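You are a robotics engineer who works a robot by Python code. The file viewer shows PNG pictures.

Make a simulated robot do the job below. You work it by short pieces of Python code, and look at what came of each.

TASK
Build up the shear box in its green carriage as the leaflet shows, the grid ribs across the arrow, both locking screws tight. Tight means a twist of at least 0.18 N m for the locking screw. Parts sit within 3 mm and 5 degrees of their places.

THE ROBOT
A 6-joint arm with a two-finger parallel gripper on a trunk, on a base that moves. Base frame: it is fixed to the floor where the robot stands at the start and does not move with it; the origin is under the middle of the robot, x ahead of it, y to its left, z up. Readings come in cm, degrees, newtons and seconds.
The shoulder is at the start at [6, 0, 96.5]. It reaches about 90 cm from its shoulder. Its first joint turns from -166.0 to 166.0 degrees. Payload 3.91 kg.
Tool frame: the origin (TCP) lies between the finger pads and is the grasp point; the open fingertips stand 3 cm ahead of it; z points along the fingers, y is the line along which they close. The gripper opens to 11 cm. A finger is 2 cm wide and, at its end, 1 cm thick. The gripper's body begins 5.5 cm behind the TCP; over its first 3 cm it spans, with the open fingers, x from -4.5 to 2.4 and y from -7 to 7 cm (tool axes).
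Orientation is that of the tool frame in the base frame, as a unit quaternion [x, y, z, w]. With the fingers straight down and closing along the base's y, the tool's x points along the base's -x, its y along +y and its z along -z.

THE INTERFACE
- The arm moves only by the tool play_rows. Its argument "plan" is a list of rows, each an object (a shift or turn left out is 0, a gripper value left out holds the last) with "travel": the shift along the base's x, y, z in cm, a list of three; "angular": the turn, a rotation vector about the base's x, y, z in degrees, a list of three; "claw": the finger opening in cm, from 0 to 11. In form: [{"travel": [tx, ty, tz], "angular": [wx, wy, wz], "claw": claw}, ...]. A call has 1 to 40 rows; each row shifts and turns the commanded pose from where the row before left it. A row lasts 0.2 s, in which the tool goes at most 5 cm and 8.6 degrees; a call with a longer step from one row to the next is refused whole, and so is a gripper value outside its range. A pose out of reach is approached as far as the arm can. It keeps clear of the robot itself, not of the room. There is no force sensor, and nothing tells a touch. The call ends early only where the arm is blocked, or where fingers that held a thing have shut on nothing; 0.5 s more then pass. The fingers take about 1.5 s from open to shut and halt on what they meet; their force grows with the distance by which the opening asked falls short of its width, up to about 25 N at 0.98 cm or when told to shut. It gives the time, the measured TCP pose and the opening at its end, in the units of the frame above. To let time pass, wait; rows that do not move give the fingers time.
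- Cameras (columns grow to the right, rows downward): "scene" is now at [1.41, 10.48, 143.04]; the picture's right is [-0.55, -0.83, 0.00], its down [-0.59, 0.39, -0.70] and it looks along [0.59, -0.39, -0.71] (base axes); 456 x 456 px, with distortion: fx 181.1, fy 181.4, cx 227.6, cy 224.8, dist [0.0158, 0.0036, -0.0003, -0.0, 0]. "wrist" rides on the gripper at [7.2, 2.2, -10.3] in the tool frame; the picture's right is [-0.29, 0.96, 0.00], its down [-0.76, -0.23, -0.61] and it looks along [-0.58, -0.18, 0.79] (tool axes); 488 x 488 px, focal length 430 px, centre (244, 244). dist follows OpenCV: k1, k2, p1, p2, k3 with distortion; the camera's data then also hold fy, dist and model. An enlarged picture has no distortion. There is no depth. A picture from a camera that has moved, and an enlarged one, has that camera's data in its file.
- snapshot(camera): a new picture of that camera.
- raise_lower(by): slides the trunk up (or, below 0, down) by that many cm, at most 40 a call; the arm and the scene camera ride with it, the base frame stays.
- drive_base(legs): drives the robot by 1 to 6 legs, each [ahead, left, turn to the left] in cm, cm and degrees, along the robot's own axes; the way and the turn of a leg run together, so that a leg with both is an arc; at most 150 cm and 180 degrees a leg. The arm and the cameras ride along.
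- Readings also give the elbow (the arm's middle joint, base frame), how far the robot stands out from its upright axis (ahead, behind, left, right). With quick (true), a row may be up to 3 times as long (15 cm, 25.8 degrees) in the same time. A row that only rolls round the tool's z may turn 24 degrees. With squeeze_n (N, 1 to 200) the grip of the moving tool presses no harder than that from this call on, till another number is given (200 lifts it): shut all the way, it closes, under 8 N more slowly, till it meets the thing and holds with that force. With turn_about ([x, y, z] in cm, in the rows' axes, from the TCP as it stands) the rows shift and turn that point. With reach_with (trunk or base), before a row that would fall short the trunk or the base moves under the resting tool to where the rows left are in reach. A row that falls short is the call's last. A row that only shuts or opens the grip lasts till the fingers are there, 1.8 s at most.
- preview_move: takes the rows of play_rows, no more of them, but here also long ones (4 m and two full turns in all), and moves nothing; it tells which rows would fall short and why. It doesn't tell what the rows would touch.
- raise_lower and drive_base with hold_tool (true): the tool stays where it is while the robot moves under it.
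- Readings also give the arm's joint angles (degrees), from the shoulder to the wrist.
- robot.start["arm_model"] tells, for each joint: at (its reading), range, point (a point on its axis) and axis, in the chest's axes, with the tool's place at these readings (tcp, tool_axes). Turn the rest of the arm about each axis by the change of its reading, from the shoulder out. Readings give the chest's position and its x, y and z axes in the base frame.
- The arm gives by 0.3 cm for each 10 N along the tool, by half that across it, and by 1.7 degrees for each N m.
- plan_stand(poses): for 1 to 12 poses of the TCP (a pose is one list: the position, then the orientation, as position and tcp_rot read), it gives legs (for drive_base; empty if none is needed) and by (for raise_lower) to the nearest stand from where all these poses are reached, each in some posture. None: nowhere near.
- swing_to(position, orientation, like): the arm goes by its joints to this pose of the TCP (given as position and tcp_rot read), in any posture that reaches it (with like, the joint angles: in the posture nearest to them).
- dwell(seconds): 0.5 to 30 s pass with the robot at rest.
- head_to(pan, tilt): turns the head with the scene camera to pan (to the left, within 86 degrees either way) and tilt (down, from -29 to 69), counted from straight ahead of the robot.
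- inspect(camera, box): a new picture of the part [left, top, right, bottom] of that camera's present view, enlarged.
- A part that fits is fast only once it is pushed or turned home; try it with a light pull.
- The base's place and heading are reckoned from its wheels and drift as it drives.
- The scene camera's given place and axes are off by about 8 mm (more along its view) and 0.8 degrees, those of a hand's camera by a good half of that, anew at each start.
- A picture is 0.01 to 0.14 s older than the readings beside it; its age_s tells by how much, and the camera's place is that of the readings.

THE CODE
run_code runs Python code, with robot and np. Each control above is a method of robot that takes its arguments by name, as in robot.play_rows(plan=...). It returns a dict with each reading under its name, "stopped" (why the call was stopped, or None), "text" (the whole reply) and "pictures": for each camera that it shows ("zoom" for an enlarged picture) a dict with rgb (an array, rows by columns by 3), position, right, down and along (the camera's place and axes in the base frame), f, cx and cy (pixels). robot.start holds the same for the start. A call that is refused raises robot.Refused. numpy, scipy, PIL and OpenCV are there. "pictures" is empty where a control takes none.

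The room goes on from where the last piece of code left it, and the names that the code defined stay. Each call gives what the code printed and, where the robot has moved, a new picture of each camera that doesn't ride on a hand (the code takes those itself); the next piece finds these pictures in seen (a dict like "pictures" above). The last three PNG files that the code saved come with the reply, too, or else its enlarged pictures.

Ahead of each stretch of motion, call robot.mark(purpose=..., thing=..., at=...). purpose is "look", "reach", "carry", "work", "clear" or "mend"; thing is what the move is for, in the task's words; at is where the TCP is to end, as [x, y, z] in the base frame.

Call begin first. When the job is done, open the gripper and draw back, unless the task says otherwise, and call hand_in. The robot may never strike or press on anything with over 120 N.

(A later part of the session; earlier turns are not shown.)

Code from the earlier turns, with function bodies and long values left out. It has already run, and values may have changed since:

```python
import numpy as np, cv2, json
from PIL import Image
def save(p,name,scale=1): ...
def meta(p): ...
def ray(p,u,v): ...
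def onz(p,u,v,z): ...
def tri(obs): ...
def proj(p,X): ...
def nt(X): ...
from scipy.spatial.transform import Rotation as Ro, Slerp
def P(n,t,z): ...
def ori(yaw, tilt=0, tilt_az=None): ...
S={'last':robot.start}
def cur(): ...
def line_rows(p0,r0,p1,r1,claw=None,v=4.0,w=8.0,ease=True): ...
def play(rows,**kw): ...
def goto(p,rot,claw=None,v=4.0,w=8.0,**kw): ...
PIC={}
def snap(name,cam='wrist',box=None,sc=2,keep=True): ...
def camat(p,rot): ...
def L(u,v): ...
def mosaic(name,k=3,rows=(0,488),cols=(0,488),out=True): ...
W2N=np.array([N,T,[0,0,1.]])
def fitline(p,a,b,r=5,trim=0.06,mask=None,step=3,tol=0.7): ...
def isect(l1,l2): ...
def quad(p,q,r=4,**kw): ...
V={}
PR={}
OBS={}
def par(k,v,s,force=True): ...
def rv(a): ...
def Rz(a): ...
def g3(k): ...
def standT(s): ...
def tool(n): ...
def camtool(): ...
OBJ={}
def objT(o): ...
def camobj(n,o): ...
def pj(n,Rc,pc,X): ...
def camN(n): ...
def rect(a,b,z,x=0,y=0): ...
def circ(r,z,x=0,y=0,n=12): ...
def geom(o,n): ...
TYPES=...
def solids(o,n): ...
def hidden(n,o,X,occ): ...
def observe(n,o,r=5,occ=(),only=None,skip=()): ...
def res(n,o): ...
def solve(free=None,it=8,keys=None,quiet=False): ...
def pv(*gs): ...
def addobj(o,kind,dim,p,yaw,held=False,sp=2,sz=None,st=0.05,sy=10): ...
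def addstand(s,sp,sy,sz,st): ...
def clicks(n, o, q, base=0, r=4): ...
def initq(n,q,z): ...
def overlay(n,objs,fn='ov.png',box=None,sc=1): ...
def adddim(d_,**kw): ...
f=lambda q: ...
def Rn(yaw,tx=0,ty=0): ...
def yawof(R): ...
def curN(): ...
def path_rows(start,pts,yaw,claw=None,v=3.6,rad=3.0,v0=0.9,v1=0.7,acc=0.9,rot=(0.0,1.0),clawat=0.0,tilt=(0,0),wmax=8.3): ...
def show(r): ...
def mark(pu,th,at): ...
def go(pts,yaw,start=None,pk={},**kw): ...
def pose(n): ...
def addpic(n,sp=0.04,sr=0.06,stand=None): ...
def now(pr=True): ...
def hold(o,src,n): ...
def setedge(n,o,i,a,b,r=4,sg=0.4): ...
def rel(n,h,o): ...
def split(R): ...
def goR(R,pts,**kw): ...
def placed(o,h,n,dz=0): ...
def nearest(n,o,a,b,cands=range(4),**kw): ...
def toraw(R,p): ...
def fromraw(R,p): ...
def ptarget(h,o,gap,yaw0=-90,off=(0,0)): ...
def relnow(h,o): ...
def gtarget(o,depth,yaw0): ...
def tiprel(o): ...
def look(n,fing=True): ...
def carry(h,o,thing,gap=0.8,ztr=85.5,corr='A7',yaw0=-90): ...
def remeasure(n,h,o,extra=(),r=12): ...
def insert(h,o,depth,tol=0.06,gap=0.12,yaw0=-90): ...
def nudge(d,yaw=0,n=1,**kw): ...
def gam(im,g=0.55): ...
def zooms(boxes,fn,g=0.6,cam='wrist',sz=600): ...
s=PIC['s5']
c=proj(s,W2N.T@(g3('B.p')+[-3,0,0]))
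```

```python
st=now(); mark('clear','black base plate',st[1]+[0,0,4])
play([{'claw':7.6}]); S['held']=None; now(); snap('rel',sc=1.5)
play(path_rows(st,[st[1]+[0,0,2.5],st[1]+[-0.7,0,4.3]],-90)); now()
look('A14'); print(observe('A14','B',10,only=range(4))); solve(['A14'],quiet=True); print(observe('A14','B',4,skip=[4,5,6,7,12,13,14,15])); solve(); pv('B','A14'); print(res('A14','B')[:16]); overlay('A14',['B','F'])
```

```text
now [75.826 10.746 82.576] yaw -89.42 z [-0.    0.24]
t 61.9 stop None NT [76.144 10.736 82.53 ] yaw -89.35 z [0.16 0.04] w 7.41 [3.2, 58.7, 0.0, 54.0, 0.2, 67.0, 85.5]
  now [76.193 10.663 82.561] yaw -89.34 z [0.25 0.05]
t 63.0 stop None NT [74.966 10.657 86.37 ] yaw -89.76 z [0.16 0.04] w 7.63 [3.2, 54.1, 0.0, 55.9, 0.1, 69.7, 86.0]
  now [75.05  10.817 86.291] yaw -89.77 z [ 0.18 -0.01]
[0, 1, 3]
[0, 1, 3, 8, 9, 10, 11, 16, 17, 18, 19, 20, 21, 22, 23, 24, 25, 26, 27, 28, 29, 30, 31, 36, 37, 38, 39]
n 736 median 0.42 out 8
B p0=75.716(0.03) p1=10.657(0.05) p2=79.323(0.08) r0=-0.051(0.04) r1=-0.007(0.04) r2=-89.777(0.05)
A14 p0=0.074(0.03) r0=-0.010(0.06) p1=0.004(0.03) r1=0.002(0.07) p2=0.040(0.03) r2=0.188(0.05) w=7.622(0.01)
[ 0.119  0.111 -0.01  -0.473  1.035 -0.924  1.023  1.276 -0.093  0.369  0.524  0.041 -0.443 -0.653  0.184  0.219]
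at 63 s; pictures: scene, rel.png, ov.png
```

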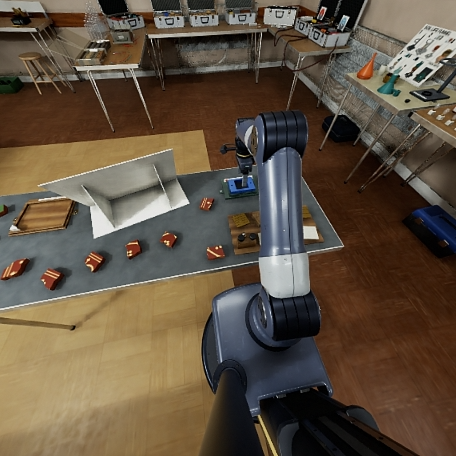

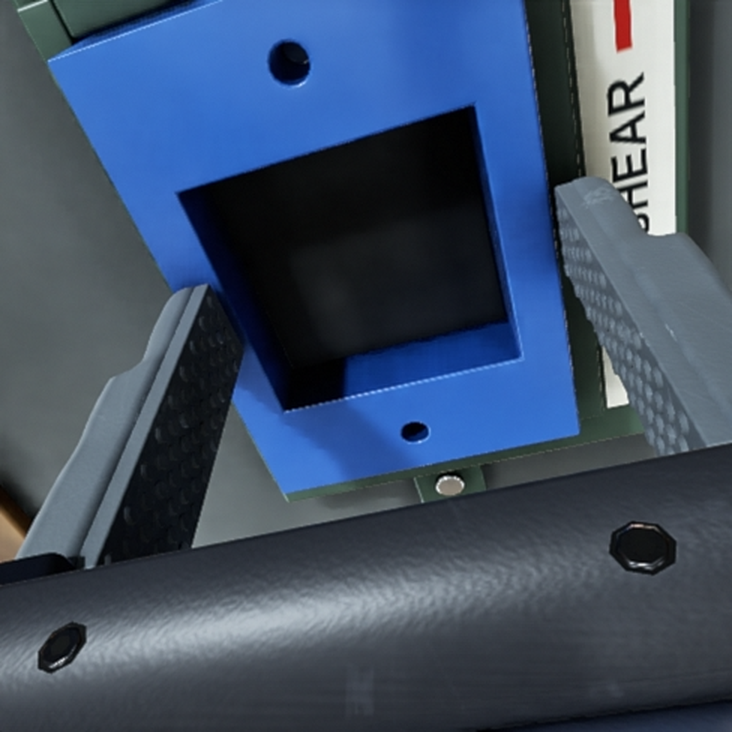

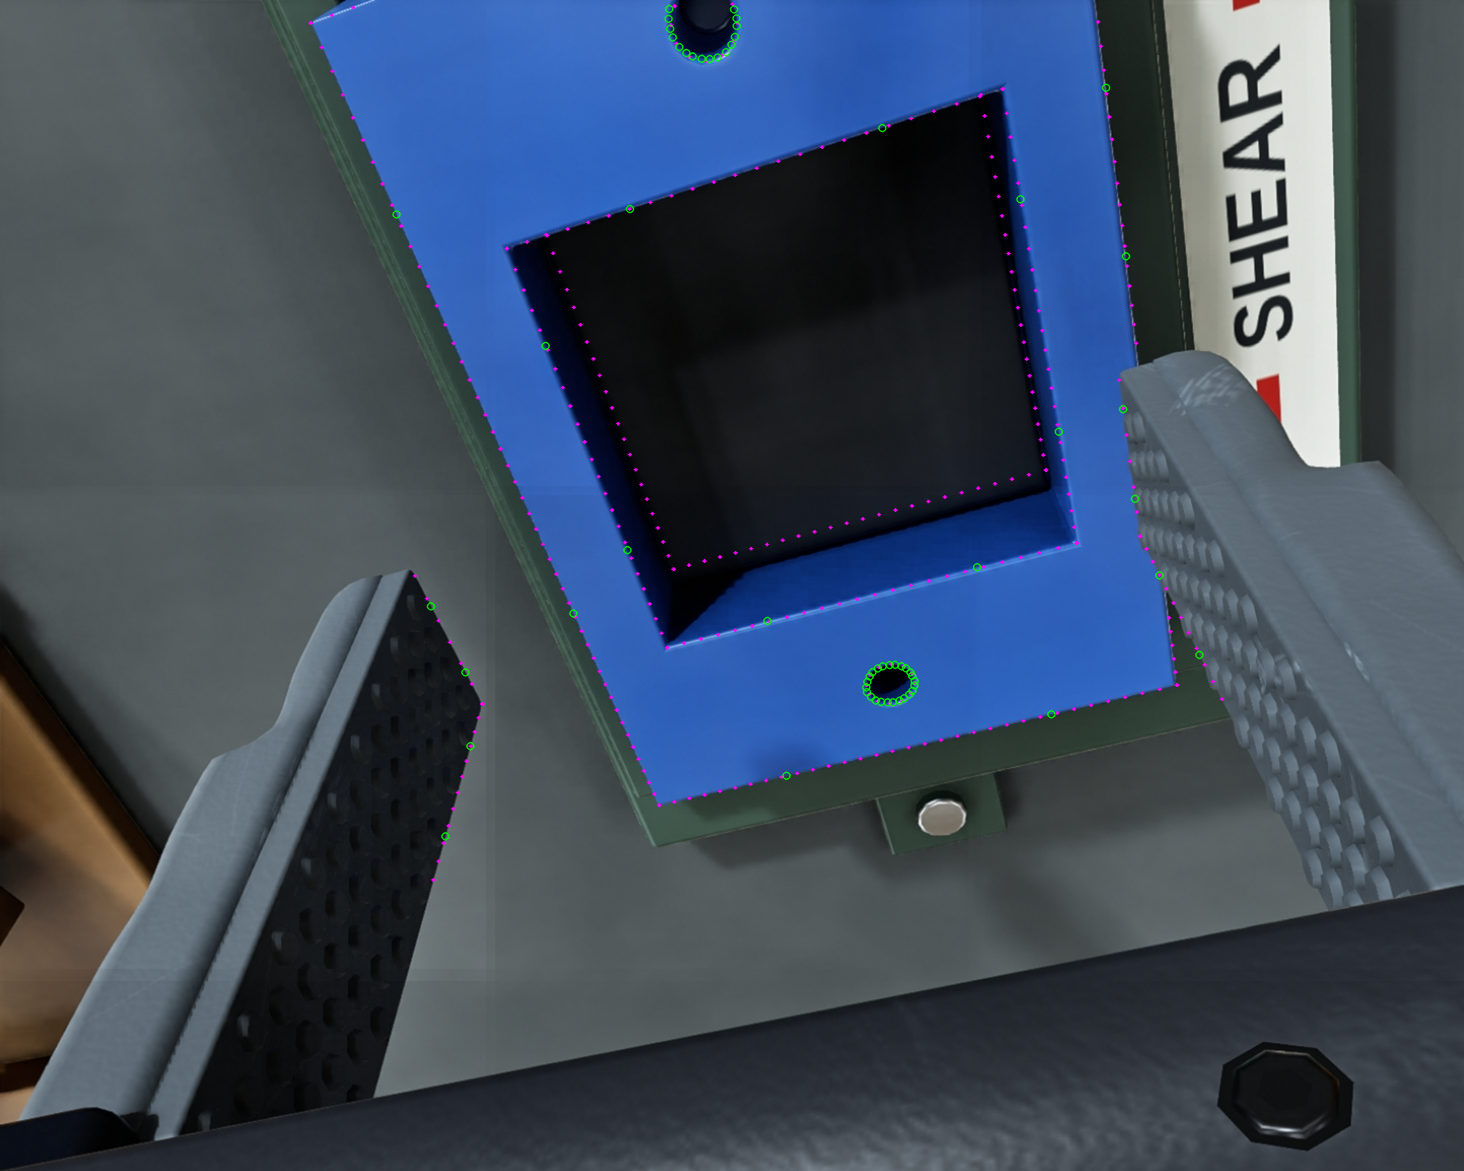

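```python
def renew(o,new,pics=()):
    addobj(new,OBJ[o]['kind'],OBJ[o]['dim'],g3(o+'.p'),V[o+'.r2'],sp=0.1,sz=0.04,sy=0.5)
    for n in pics: OBS[(n,new)]=OBS.pop((n,o))
    return new
renew('B','B2',['A14']); solve()
a=onz(camN('A8'),428,990,78.15);b=onz(camN('A8'),631,916,78.15); d=(b-a)/np.linalg.norm(b-a); c=(a+b)/2+3*np.array([d[1],-d[0],0]); y=np.degrees(np.arctan2(d[1],d[0])); print(a,b,np.linalg.norm(b-a),c,y)
adddim('Sd',a=(6.0,0.03),h=(0.5,0.1)); addobj('T0','box','Sd',c,y,sz=0.1)
mark('reach','porous stone',c+[0,0,2.8]); st=now(False)
go([np.r_[c[:2],86.3],c+[0,0,4.5]],-90+y,start=st,claw=7.4,rot=(0,1)); now()
look('A15'); overlay('A15',['T0','F','H0'])
```

```text
n 736 median 0.42 out 8
[41.962 -7.598 78.15 ] [47.802 -8.892 78.15 ] 5.981819196355077 [ 44.232 -11.174  78.15 ] -12.496679407312357
to [ 44.232 -11.174  82.65 ] -102.5 14 rows
t 66.6 stop None NT [ 44.197 -11.366  82.81 ] yaw -102.79 z [-0.21  0.3 ] w 7.32 [42.7, 32.2, 0.0, 104.5, 0.2, 43.4, 59.4]
  now [ 44.144 -11.214  82.77 ] yaw -102.84 z [-0.06  0.17]
at 67 s; pictures: scene, ov.png
```

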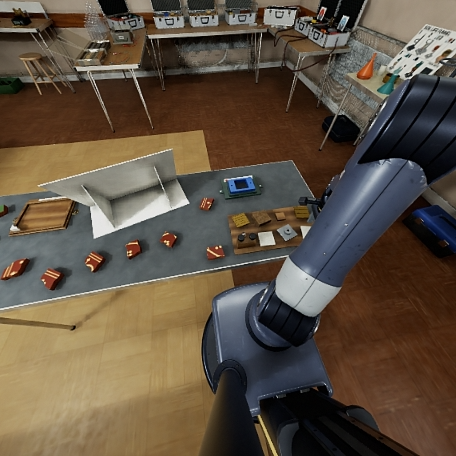

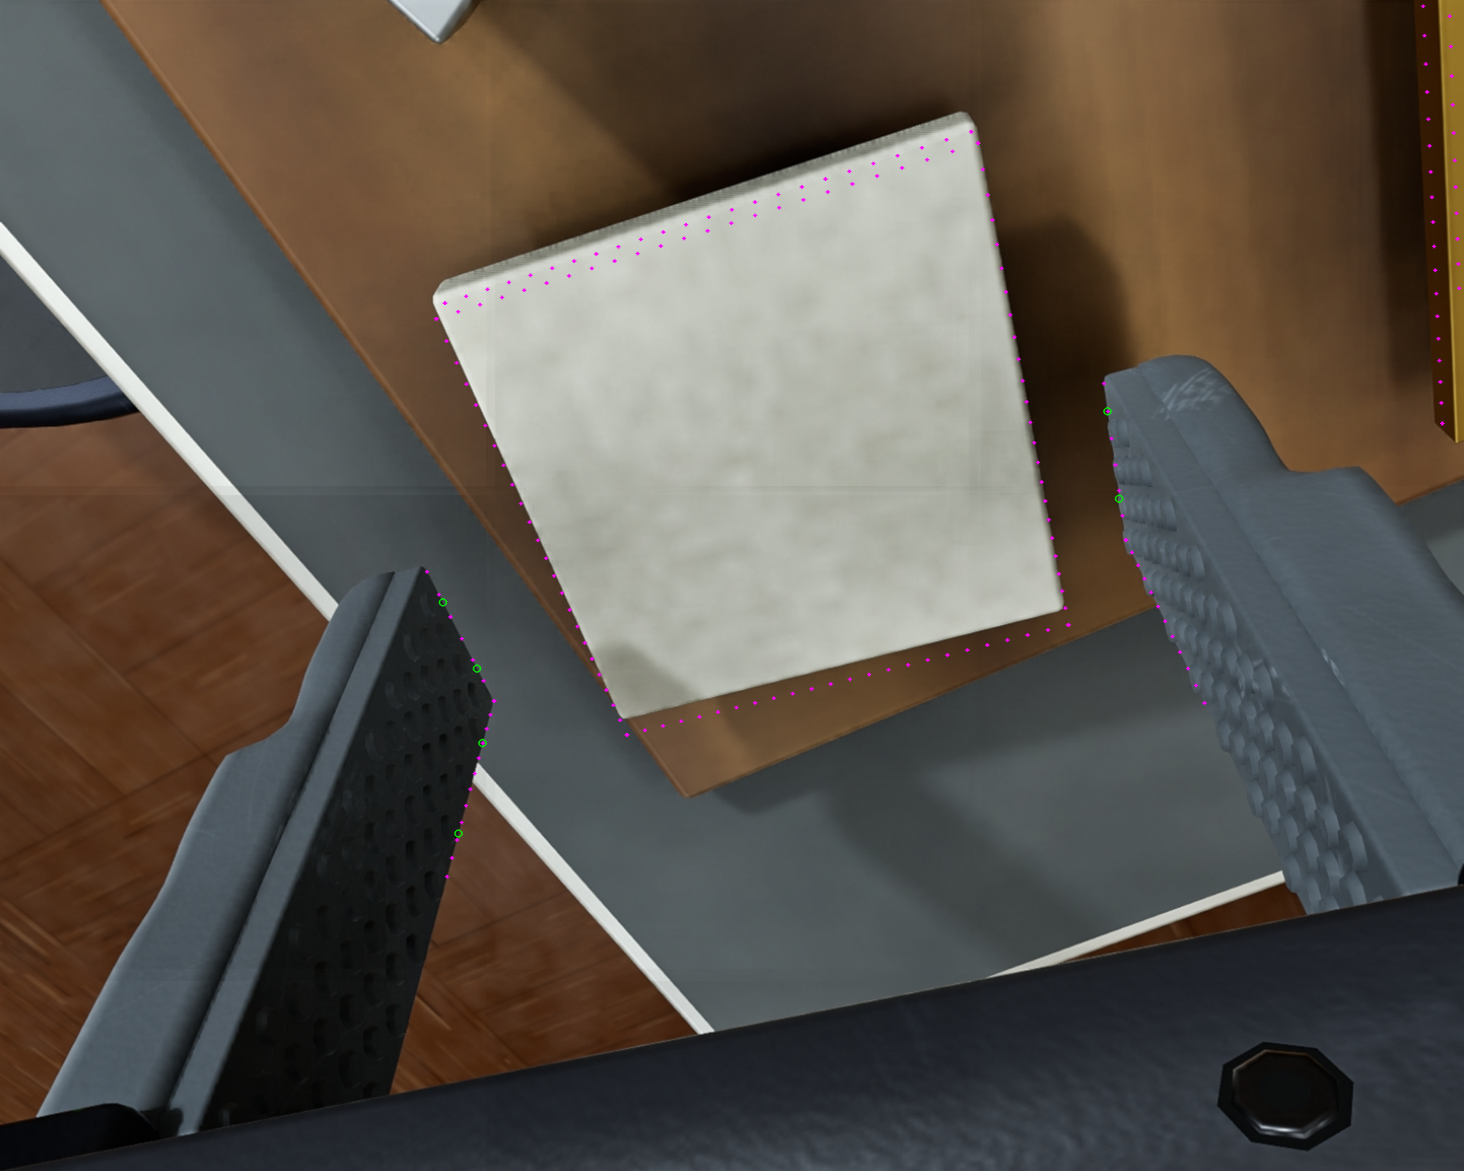

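```python
clicks('A15','T0',[(431,298),(976,124),(1065,608),(622,719)]); solve(['T0']); print(observe('A15','T0',4)); solve(); pv('T0','Sd','A15','K0'); tiprel('T0')
R,p=gtarget('T0',0.2,-100); goR(R,[p],v=0.7); e=tiprel('T0')
look('A16'); print(observe('A16','T0',6)); solve(); pv('T0','Sd','A16'); tiprel('T0')
```

```text
n 8 median 0.25 out 0
[0, 1, 2, 3, 5]
n 752 median 0.42 out 8
T0 p0=44.293(0.07) p1=-10.955(0.08) p2=78.129(0.07) r0=-0.011(0.05) r1=0.000(0.05) r2=-12.695(0.11)
Sd a=5.996(0.03) h=0.499(0.03)
A15 p0=-0.000(0.07) r0=0.029(0.07) p1=-0.000(0.07) r1=-0.000(0.08) p2=0.010(0.06) r2=0.000(0.08) w=7.318(0.01)
K0 p0=55.156(0.03) p1=-3.482(0.05) p2=78.320(0.07) r0=0.102(0.05) r1=-0.032(0.05) r2=-34.373(0.07)
  tip-top [-0.153 -0.25   1.639] dyaw -0.15 z [-0.04  0.21]
to [ 44.295 -10.954  80.931] -102.69 3 rows
t 67.6 stop None NT [ 44.361 -11.001  80.84 ] yaw -102.33 z [-0.21 -0.28] w 7.32 [41.9, 34.8, 0.0, 105.3, -0.5, 39.8, 60.2]
  tip-top [-0.012 -0.128 -0.313] dyaw 0.38 z [-0.18 -0.22]
[0, 1, 2, 5]
n 764 median 0.42 out 8
T0 p0=44.298(0.05) p1=-10.955(0.07) p2=78.130(0.07) r0=0.006(0.05) r1=-0.000(0.05) r2=-12.705(0.08)
Sd a=5.995(0.03) h=0.621(0.03)
A16 p0=-0.006(0.05) r0=-0.023(0.08) p1=-0.006(0.05) r1=0.004(0.08) p2=-0.001(0.05) r2=-0.000(0.07) w=7.322(0.01)
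  tip-top [-0.022 -0.136 -0.322] dyaw 0.39 z [-0.18 -0.28]
at 68 s; pictures: scene, 329_zoom.png, 330_zoom.png, 331_zoom.png
```

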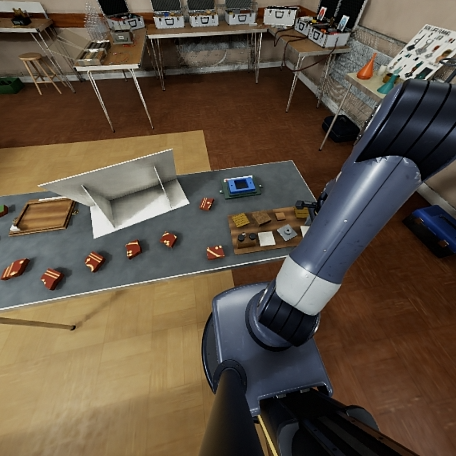

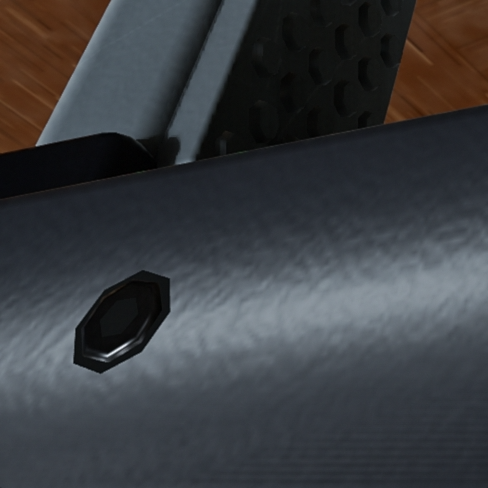

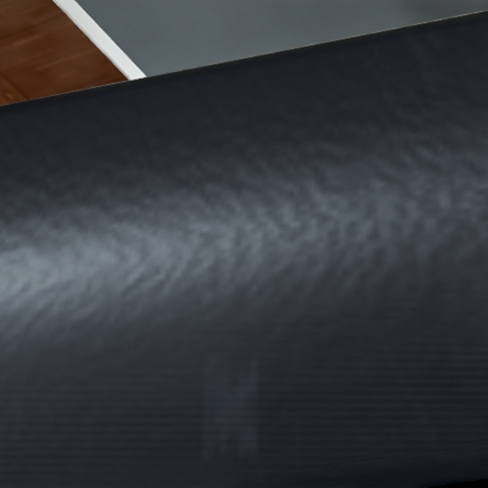

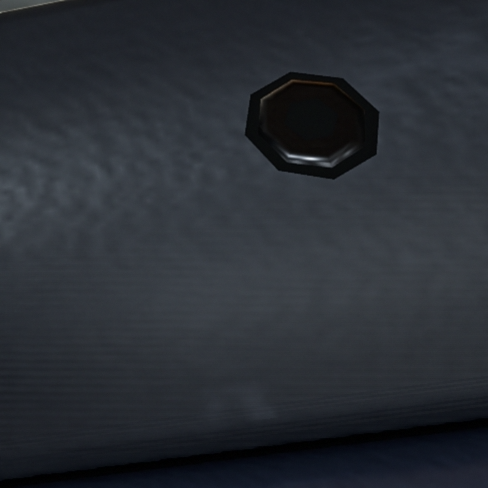

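```python
play([{'travel':[0,0,0.1]},{'claw':5.2}]); tiprel('T0'); S['held']='T1'; look('A17'); hold('T1','T0','A17')
print(observe('A17','T1',12,only=range(4))); solve(['T1']); print(observe('A17','T1',4)); solve(['T1']); pv('T1'); overlay('A17',['T1','F'],box=(250,100,1350,950))
```

```text
t 68.3 stop None NT [ 44.291 -11.04   80.97 ] yaw -102.33 z [-0.21 -0.28] w 5.94 [41.9, 34.6, 0.0, 105.2, -0.5, 40.2, 60.2]
  tip-top [-0.029  0.002 -0.151] dyaw 0.38 z [-0.24 -0.35]
[0, 1, 2, 3]
n 8 median 0.47 out 0
[0, 1, 2, 3, 5]
n 10 median 0.57 out 0
T1 p0=-0.140(0.01) p1=0.007(0.00) p2=-2.727(0.03) r0=1.267(0.23) r1=-1.693(0.34) r2=90.458(0.13)
at 68 s; pictures: scene, ov.png
```

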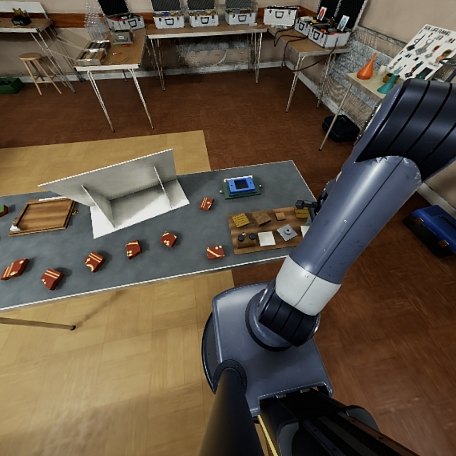

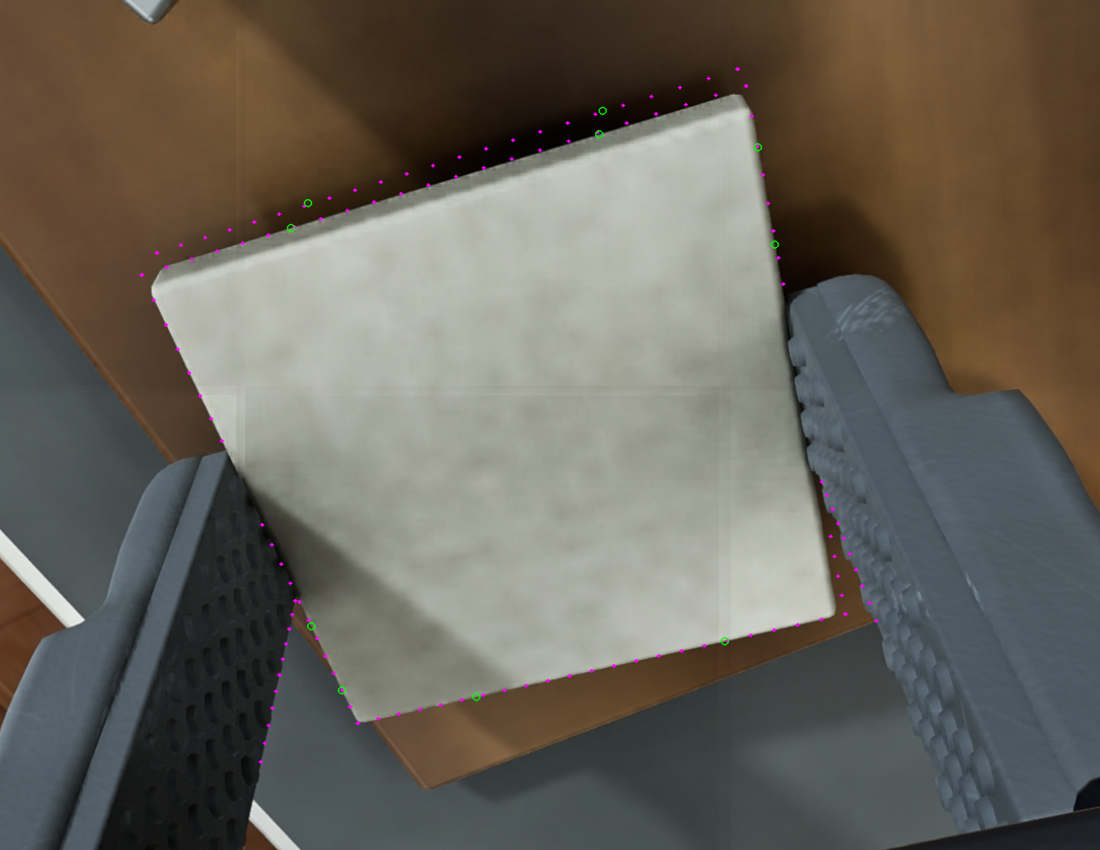

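```python
def observe(n,o,r=5,occ=(),only=None,skip=(),sil=False):
    E=geom(o,n);Rc,pc=camobj(n,o);out=[];occ=set(occ)|{o,'F'}
    for i,(ty,(A,B)) in enumerate(zip(TYPES[OBJ[o]['kind']],E)):
        if (only is not None and i not in only) or i in skip: continue
        d=B-A;nrm=np.array([d[1],-d[0],0]);fac=(pc-A)@nrm/(np.linalg.norm(nrm)+1e-9)/np.linalg.norm(pc-A)
        if ty[0]=='i': fac=-fac
        if ty[1]=='b' and fac<0.15: continue
        issil=ty=='fl' or (ty[1]=='t' and fac<0) or (ty=='ob' and OBJ[o]['kind'] in('box','pad'))
        if sil and not issil: continue
        sg=0.4 if issil else 1.3
        s=np.linspace(0,1,41);X=A+np.outer(s,d);v=~hidden(n,o,X,occ);segs=[];st=None
        for j,x in enumerate(np.r_[v,False]):
            if x and st is None: st=j
            if not x and st is not None:
                if j-st>=5: segs.append((st,j))
                st=None
        for sg_ in segs:
            a,b=pj(n,Rc,pc,X[[sg_[0],sg_[1]-1]]);l=fitline(PIC[n],a,b,r)
            if l and l['frac']>0.55 and l['st']>2.5: out.append((i,l['uv'],sg*(2.5 if np.linalg.norm(a-b)<40 else 1)))
    OBS[(n,o)]=out;return [x[0] for x in out]
def track(n,o,r=12,occ=(),free=None):
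    a=observe(n,o,r,occ,only=range(12),sil=True); solve(free or [o],quiet=True); b=observe(n,o,3,occ); solve(free or [o],quiet=True); print(n,o,a,b,'res',np.abs(res(n,o)).max().round(1))
def look(n,fing=True):
    mosaic(n,rows=(0,326),out=False); addpic(n,0.07,0.08); S['corr']=n
    if fing and S.get('held') is None: observe(n,'F',6)
par('Sd.h',0.49,0.03); del OBS[('A16','T0')]; del OBS[('A17','T1')]; solve(); track('A16','T0',10,free=['A16']); solve()
hold('T1','T0','A17'); track('A17','T1'); solve(); pv('T0','T1','Sd','A16'); overlay('A17',['T1','F'],box=(250,100,1350,950),sc=0.8)
```

```text
n 756 median 0.42 out 8
A16 T0 [0, 2, 3] [0, 1, 2, 3, 5] res 1.0
n 766 median 0.42 out 8
A17 T1 [0, 0, 2, 3, 5] [0, 0, 1, 2, 2, 3, 5] res 1.0
n 780 median 0.42 out 8
T0 p0=44.281(0.05) p1=-11.035(0.07) p2=78.131(0.07) r0=-0.025(0.05) r1=0.003(0.05) r2=-12.667(0.08)
T1 p0=0.033(0.05) p1=-0.016(0.01) p2=-2.844(0.06) r0=0.181(0.18) r1=0.140(0.12) r2=89.655(0.05)
Sd a=5.995(0.03) h=0.495(0.01)
A16 p0=0.013(0.05) r0=0.046(0.07) p1=0.079(0.05) r1=-0.009(0.07) p2=-0.002(0.05) r2=-0.012(0.07) w=7.322(0.01)
at 68 s; pictures: ov.png
```

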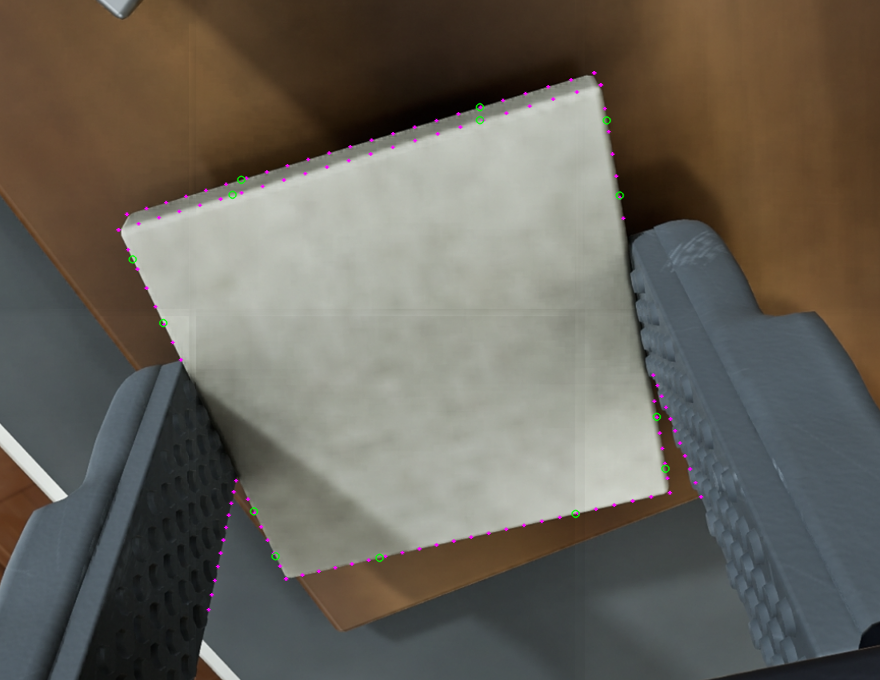

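```python
def remeasure(n,h,o,extra=(),r=12):
    look(n); print(observe(n,h,6,only=range(12),sil=True)); e=res(n,h); print('slip',np.abs(e).max().round(1))
    if np.abs(e).max()>4:
        for k in [k for k in OBS if k[1]==h and k[0]!=n]: del OBS[k]
        solve([h],quiet=True)
    observe(n,h,3)
    print(observe(n,o,r,occ=[h,*extra],only=[0,1,2,3],sil=True)); solve([n],quiet=True)
    print(observe(n,o,5,occ=[h,*extra],skip=[4,5,6,7,12,13,14,15])[:10]); solve(); pv(h,o,n); return relnow(h,o)
carry('T1','B2','porous stone',gap=0.55,corr='A14')
remeasure('A18','T1','B2'); overlay('A18',['T1','B2','F'],sc=0.7)
```

```text
to [75.672 10.693 83.19 ] -89.66 16 rows
t 72.6 stop None NT [75.757 10.465 83.11 ] yaw -89.92 z [-0.08  0.31] w 5.94 [3.4, 57.9, 0.0, 54.6, 0.4, 67.6, 85.8]
[0, 0, 2, 2, 3, 5]
slip 1.6
[0, 1, 3, 3]
[0, 1, 2, 3, 3, 10, 16, 17, 18, 19]
n 854 median 0.4 out 8
T1 p0=0.029(0.05) p1=-0.015(0.01) p2=-2.852(0.06) r0=0.174(0.13) r1=0.161(0.09) r2=89.667(0.04)
B2 p0=75.659(0.04) p1=10.649(0.05) p2=79.331(0.04) r0=-0.026(0.04) r1=0.011(0.05) r2=-90.008(0.07)
A18 p0=0.011(0.04) r0=0.097(0.05) p1=-0.005(0.05) r1=-0.028(0.07) p2=-0.086(0.04) r2=0.010(0.06) w=5.940(0.25)
  rel [0.135 0.021 0.509] dyaw -0.22 tilt [-0.1  -0.46]
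at 73 s; pictures: scene, ov.png
```

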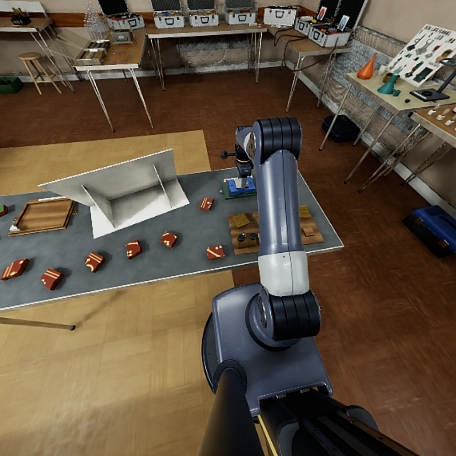

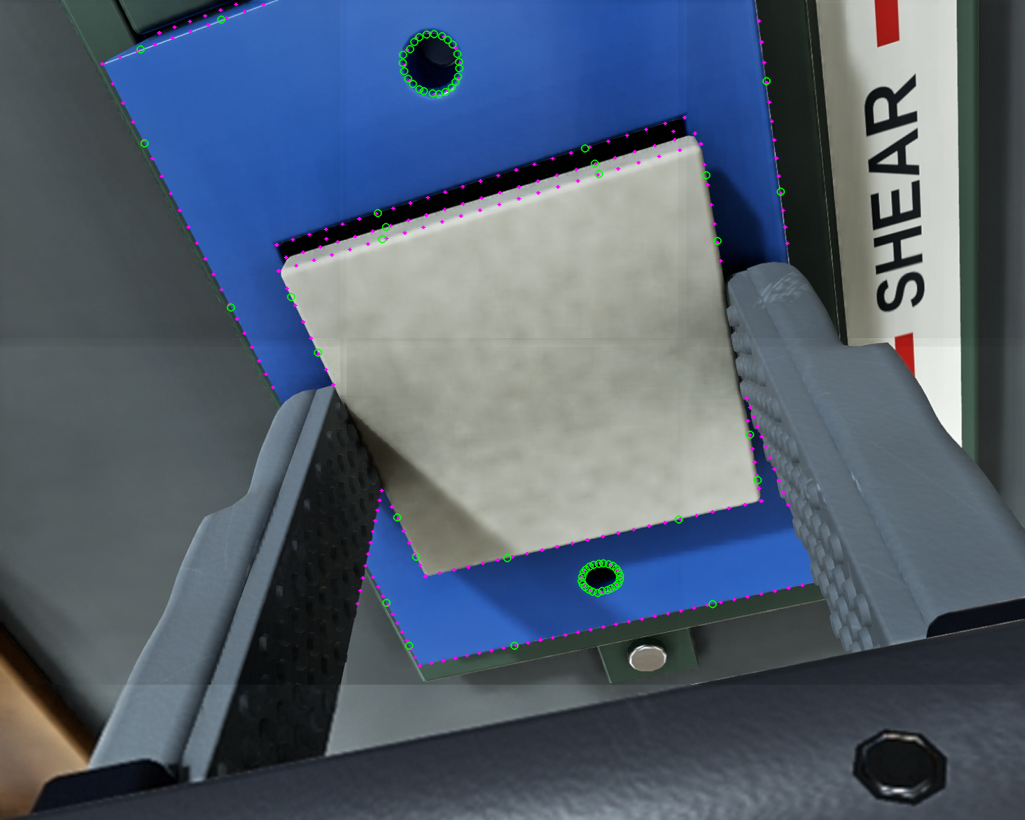

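```python
CMD={'p':now(False)[1].copy(),'R':now(False)[0].copy()};LOG=[]
def play(rows,**kw):
    r=robot.play_rows(plan=rows,**kw); S['last']=r
    for row in rows:
        CMD['p']=CMD['p']+W2N@np.array(row.get('travel',[0,0,0]),float); CMD['R']=rv(W2N@np.array(row.get('angular',[0,0,0]),float))@CMD['R']
    R,p=now(False); e=np.r_[p-CMD['p'],Ro.from_matrix(R@CMD['R'].T).as_rotvec(degrees=True)]; LOG.append((e,r['joint angles'],rows[-1]))
    print('t',r['t'],'stop',r['stopped'],'at',p,'yaw %.2f'%yawof(R),'z',np.degrees(R[:2,2]).round(2),'w',r['width'],'J7',r['joint angles'][-1],'| act-cmd',e.round(2)); return r
nudge([-0.10,-0.01,-0.32],0.1); e,dy=relnow('T1','B2')
if np.abs(e[:2]).max()<0.08:
    nudge(np.r_[-e[:2]*0.5,-0.05-e[2]]); e,dy=relnow('T1','B2')
zooms([[120,100,165,145],[305,40,350,85]],'a.png',sz=500)
```

```text
t 73.1 stop None at [75.517 10.629 82.907] yaw -89.93 z [-0.18  0.2 ] w 5.94 J7 85.8 | act-cmd [-0.19 -0.05 -0.04  0.01  0.05 -0.12]
  rel [-0.154 -0.036  0.149] dyaw -0.24 tilt [-0.06 -0.47]
at 73 s; pictures: scene, a.png
```

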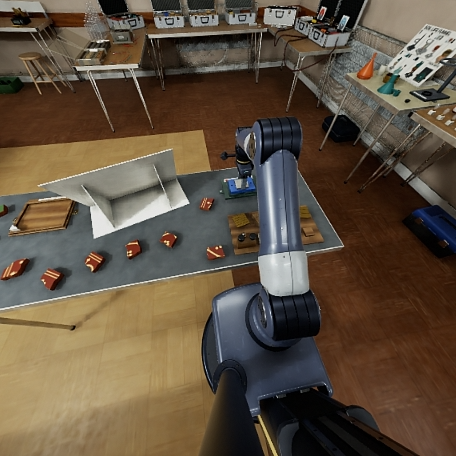

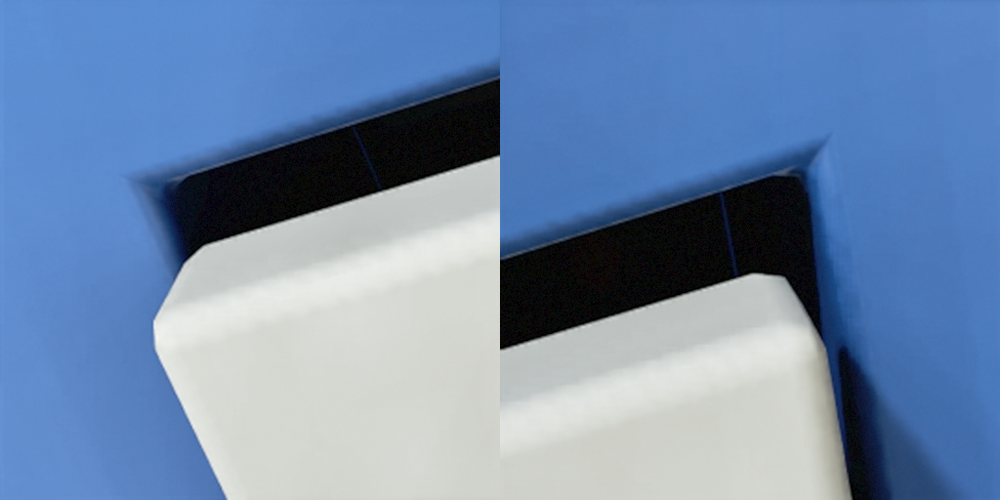

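```python
nudge([0.08,0.02,0.0],0.05); e,dy=relnow('T1','B2')
if np.abs(e[:2]).max()<0.08:
    nudge(np.r_[-e[:2]*0.3,-0.03-e[2]]); e,dy=relnow('T1','B2')
zooms([[120,100,165,145],[305,40,350,85]],'a.png',sz=500)
for l in LOG: print(l[0].round(2),l[1])
```

```text
t 73.7 stop None at [75.822 10.574 82.819] yaw -89.88 z [-0.15  0.34] w 5.94 J7 85.8 | act-cmd [ 0.04 -0.12 -0.13  0.15  0.02 -0.13]
  rel [ 0.152 -0.083  0.061] dyaw -0.20 tilt [-0.08 -0.61]
[-0.19 -0.05 -0.04  0.01  0.05 -0.12] [3.4, 57.9, 0.0, 55.1, 0.4, 67.1, 85.8]
[ 0.04 -0.12 -0.13  0.15  0.02 -0.13] [3.4, 58.1, 0.0, 54.7, 0.4, 67.3, 85.8]
at 74 s; pictures: scene, a.png
```

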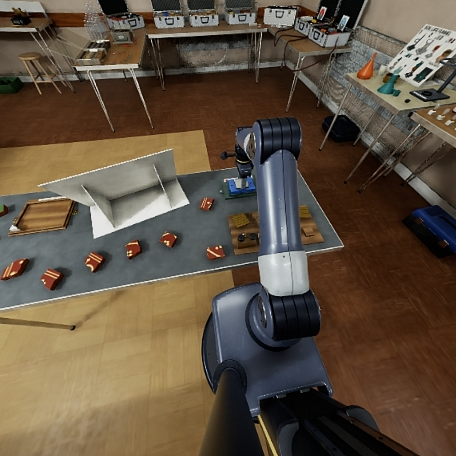

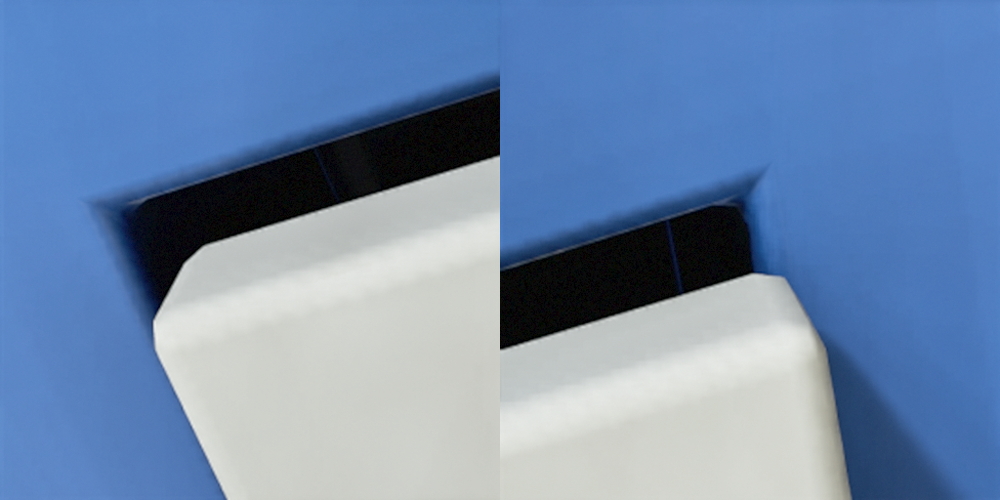

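```python
def fine(h,o,extra=(),name=None,r=14):
    S['k']=S.get('k',0)+1; n=name or 'F%d'%S['k']; prev=S['corr']; look(n); addpic(n,0.15,0.12)
    for i in range(3): V[f'{n}.p{i}']=V[f'{prev}.p{i}']*0.5
    observe(n,h,8,only=range(12),sil=True); sl=np.abs(res(n,h)).max()
    if sl>4:
        print('SLIP',sl)
        for k in [k for k in OBS if k[1]==h and k[0]!=n]: del OBS[k]
        solve([h],quiet=True); pv(h)
    else: del OBS[(n,h)]
    observe(n,o,r,occ=[h,*extra],only=[0,1,2,3],sil=True); solve([n],quiet=True)
    k=observe(n,o,5,occ=[h,*extra],skip=[4,5,6,7,12,13,14,15]); solve([n],quiet=True)
    print(' ',n,len(k),'med',np.median(np.abs(res(n,o))).round(2),'corr',g3(n+'.p'),g3(n+'.r')); return relnow(h,o)
fine('T1','B2'); overlay(S['corr'],['T1','B2','F'],sc=0.5)
```

```text
F1 30 med 0.27 corr [-0.02   0.089  0.095] [-0.016 -0.086 -0.018]
  rel [0.125 0.005 0.242] dyaw -0.23 tilt [-0.14 -0.5 ]
at 74 s; pictures: ov.png
```

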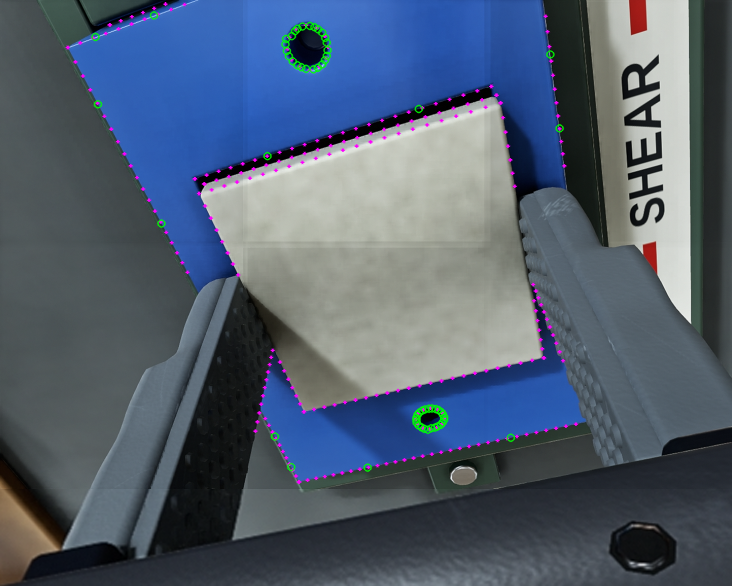

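```python
nudge([-0.09,0,-0.27],0.15); e,dy=fine('T1','B2')
zooms([[120,100,165,145],[305,40,350,85]],'a.png',sz=500)
```

```text
t 74.4 stop None at [75.658 10.706 82.641] yaw -89.38 z [-0.18  0.33] w 5.94 J7 85.3 | act-cmd [-0.04  0.01 -0.04  0.14  0.05  0.22]
  F2 30 med 0.3 corr [0.021 0.004 0.02 ] [-0.036 -0.067 -0.01 ]
  rel [-0.001  0.05  -0.011] dyaw 0.28 tilt [-0.09 -0.47]
at 74 s; pictures: scene, a.png
```

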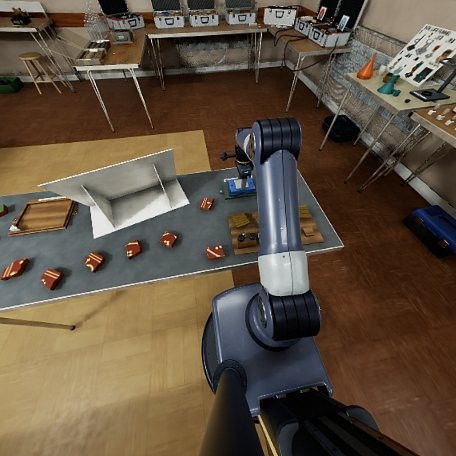

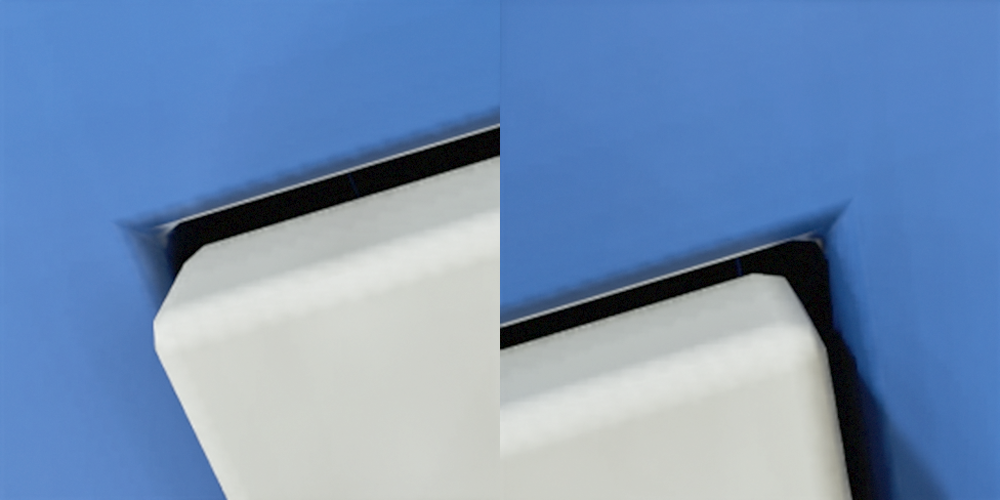

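```python
def release(thing,n,o,claw=7.4):
    mark('clear',thing,now(False)[1]+[0,0,4]); play([{'claw':claw}]); S['held']=None; look(n); addpic(n,0.1,0.1)
    observe(n,o,12,only=range(12),sil=True); solve([n],quiet=True); observe(n,o,4,skip=[4,5,6,7,12,13,14,15]); solve([n],quiet=True); pv(n)
def inside(name,dim,o,n,dz,kind='box',extra=(),yaw=0):
    addobj(name,kind,dim,g3(o+'.p')+[0,0,dz],V[o+'.r2']+yaw,sp=0.06,sz=0.3,st=2,sy=0.7)
    print(observe(n,name,7,occ=[o,*extra],only=range(4))); solve([name],quiet=True); print(observe(n,name,3,occ=[o,*extra],only=range(4))); solve([name],quiet=True); pv(name); print('rel',g3(name+'.p')-g3(o+'.p'))
    overlay(n,[name,o,'F',*extra],sc=0.7); del OBS[(n,name)]
release('porous stone','A19','B2'); inside('T2','Sd','B2','A19',-1.03)
```

```text
t 74.9 stop None at [75.743 10.587 82.7  ] yaw -89.37 z [0.24 0.22] w 7.42 J7 85.4 | act-cmd [ 0.05 -0.11  0.02  0.02 -0.37  0.23]
A19 p0=0.008(0.01) r0=0.052(0.04) p1=0.112(0.00) r1=-0.003(0.07) p2=-0.053(0.00) r2=-0.044(0.02) w=7.418(0.00)
[0, 1, 3]
[1, 3]
T2 p0=75.596(0.01) p1=10.649(0.06) p2=78.145(0.06) r0=-1.165(0.51) r1=0.316(1.91) r2=-89.691(0.12)
rel [-0.063 -0.    -1.186]
at 75 s; pictures: scene, ov.png
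```

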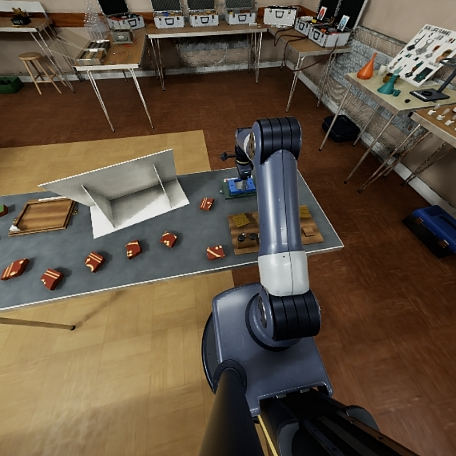

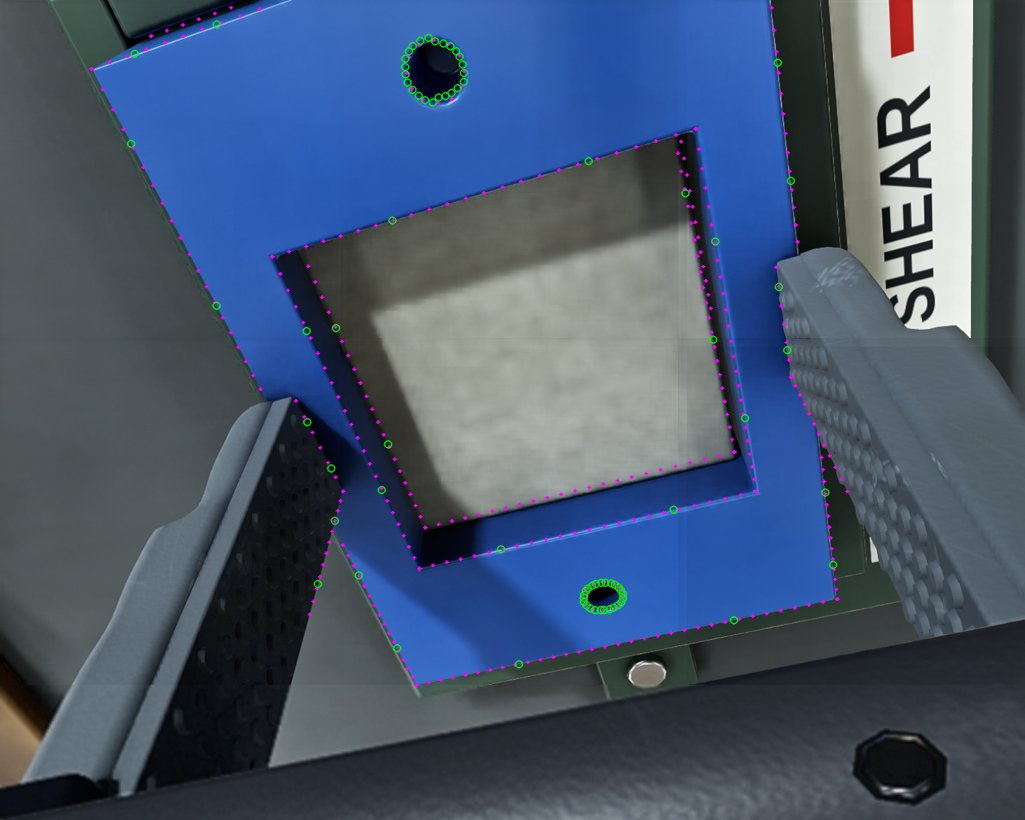

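```python
def look(n,fing=True):
    mosaic(n,rows=(0,326),out=False); addpic(n,0.08,0.08); S['corr']=n; PIC[n]['cmd']=(CMD['R'].copy(),CMD['p'].copy())
    if fing and S.get('held') is None: observe(n,'F',6)
PIC['A19']['cmd']=(CMD['R'].copy(),CMD['p'].copy())
def est():
    n=S['corr'];p=PIC[n];Rc,pc=p['cmd']; return CMD['R']@Rc.T@rv(g3(n+'.r'))@p['Rt'],p['pt']+g3(n+'.p')+CMD['p']-pc
def toraw(R,p):
    Rs_,ts=standT(S['stand']); return Rs_.T@R,Rs_.T@(np.array(p,float)-ts)
def fromraw(R,p):
    Rs_,ts=standT(S['stand']); return Rs_@R,Rs_@p+ts
def relnow(h,o):
    R,p=fromraw(*est());Rh,ph=objT(h);Ro_,po=objT(o);Rw=R@Rh;pw=p+R@ph+Rw@[0,0,-V[OBJ[h]['dim']+'.h']]
    dy=(np.degrees(np.arctan2(Rw[1,0],Rw[0,0]))-V[o+'.r2']+45)%90-45
    print('  rel',pw-po,'dyaw %.2f'%dy,'tilt',np.degrees(Rw[:2,2]).round(2)); return pw-po,dy
def tiprel(o):
    R,p=fromraw(*est()); e=p+R@[0,0,3]-g3(o+'.p'); print('  tip-top',e,'dyaw %.2f'%((yawof(R)-V[o+'.r2']+45)%90-45),'z',np.degrees(R[:2,2]).round(2)); return e
def goR(R,pts,tg=0.4,**kw):
    y,t=split(R); st=est(); y0,t0=split(st[0]); y=y0+(y-y0+180)%360-180; return go(pts,y,start=st,tilt=t0+(t-t0)*tg,**kw)
def approach(o,thing,yaw0,claw=7.4,ztr=85.3,hover=1.3):
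    R,p=gtarget(o,-hover,yaw0); st=est(); mark('reach',thing,p-[0,0,hover+0.2])
    return goR(R,[np.r_[st[1][:2],ztr],np.r_[p[:2],ztr],p],claw=claw,rot=(1.5,1.0))
def carry(h,o,thing,gap=0.55,ztr=85.5,yaw0=-90,**kw):
    st=est(); R,p=ptarget(h,o,gap,yaw0); mark('carry',thing,p-[0,0,gap]); kw=dict(dict(rot=(1.5,1.0),v=3.2),**kw)
    return goR(R,[np.r_[st[1][:2],ztr],np.r_[p[:2],ztr],p],**kw)
V['H0.p2']=78.15;PR['H0.p2']=(78.15,0.06); solve(['H0']); pv('H0')
approach('H0','grid plate',-10)
look('A20'); overlay('A20',['H0','F'])
```

```text
n 8 median 0.39 out 0
H0 p0=54.757(0.02) p1=-12.193(0.04) p2=78.230(0.04) r0=-0.003(0.05) r1=0.006(0.05) r2=-9.527(0.26)
to [ 54.759 -12.192  82.543] -9.53 13 rows
t 78.0 stop None at [ 54.662 -12.384  82.414] yaw -9.62 z [0.43 0.04] w 7.42 J7 -26.2 | act-cmd [-0.04 -0.19 -0.16  0.26 -0.29  0.1 ]
at 78 s; pictures: scene, ov.png
```

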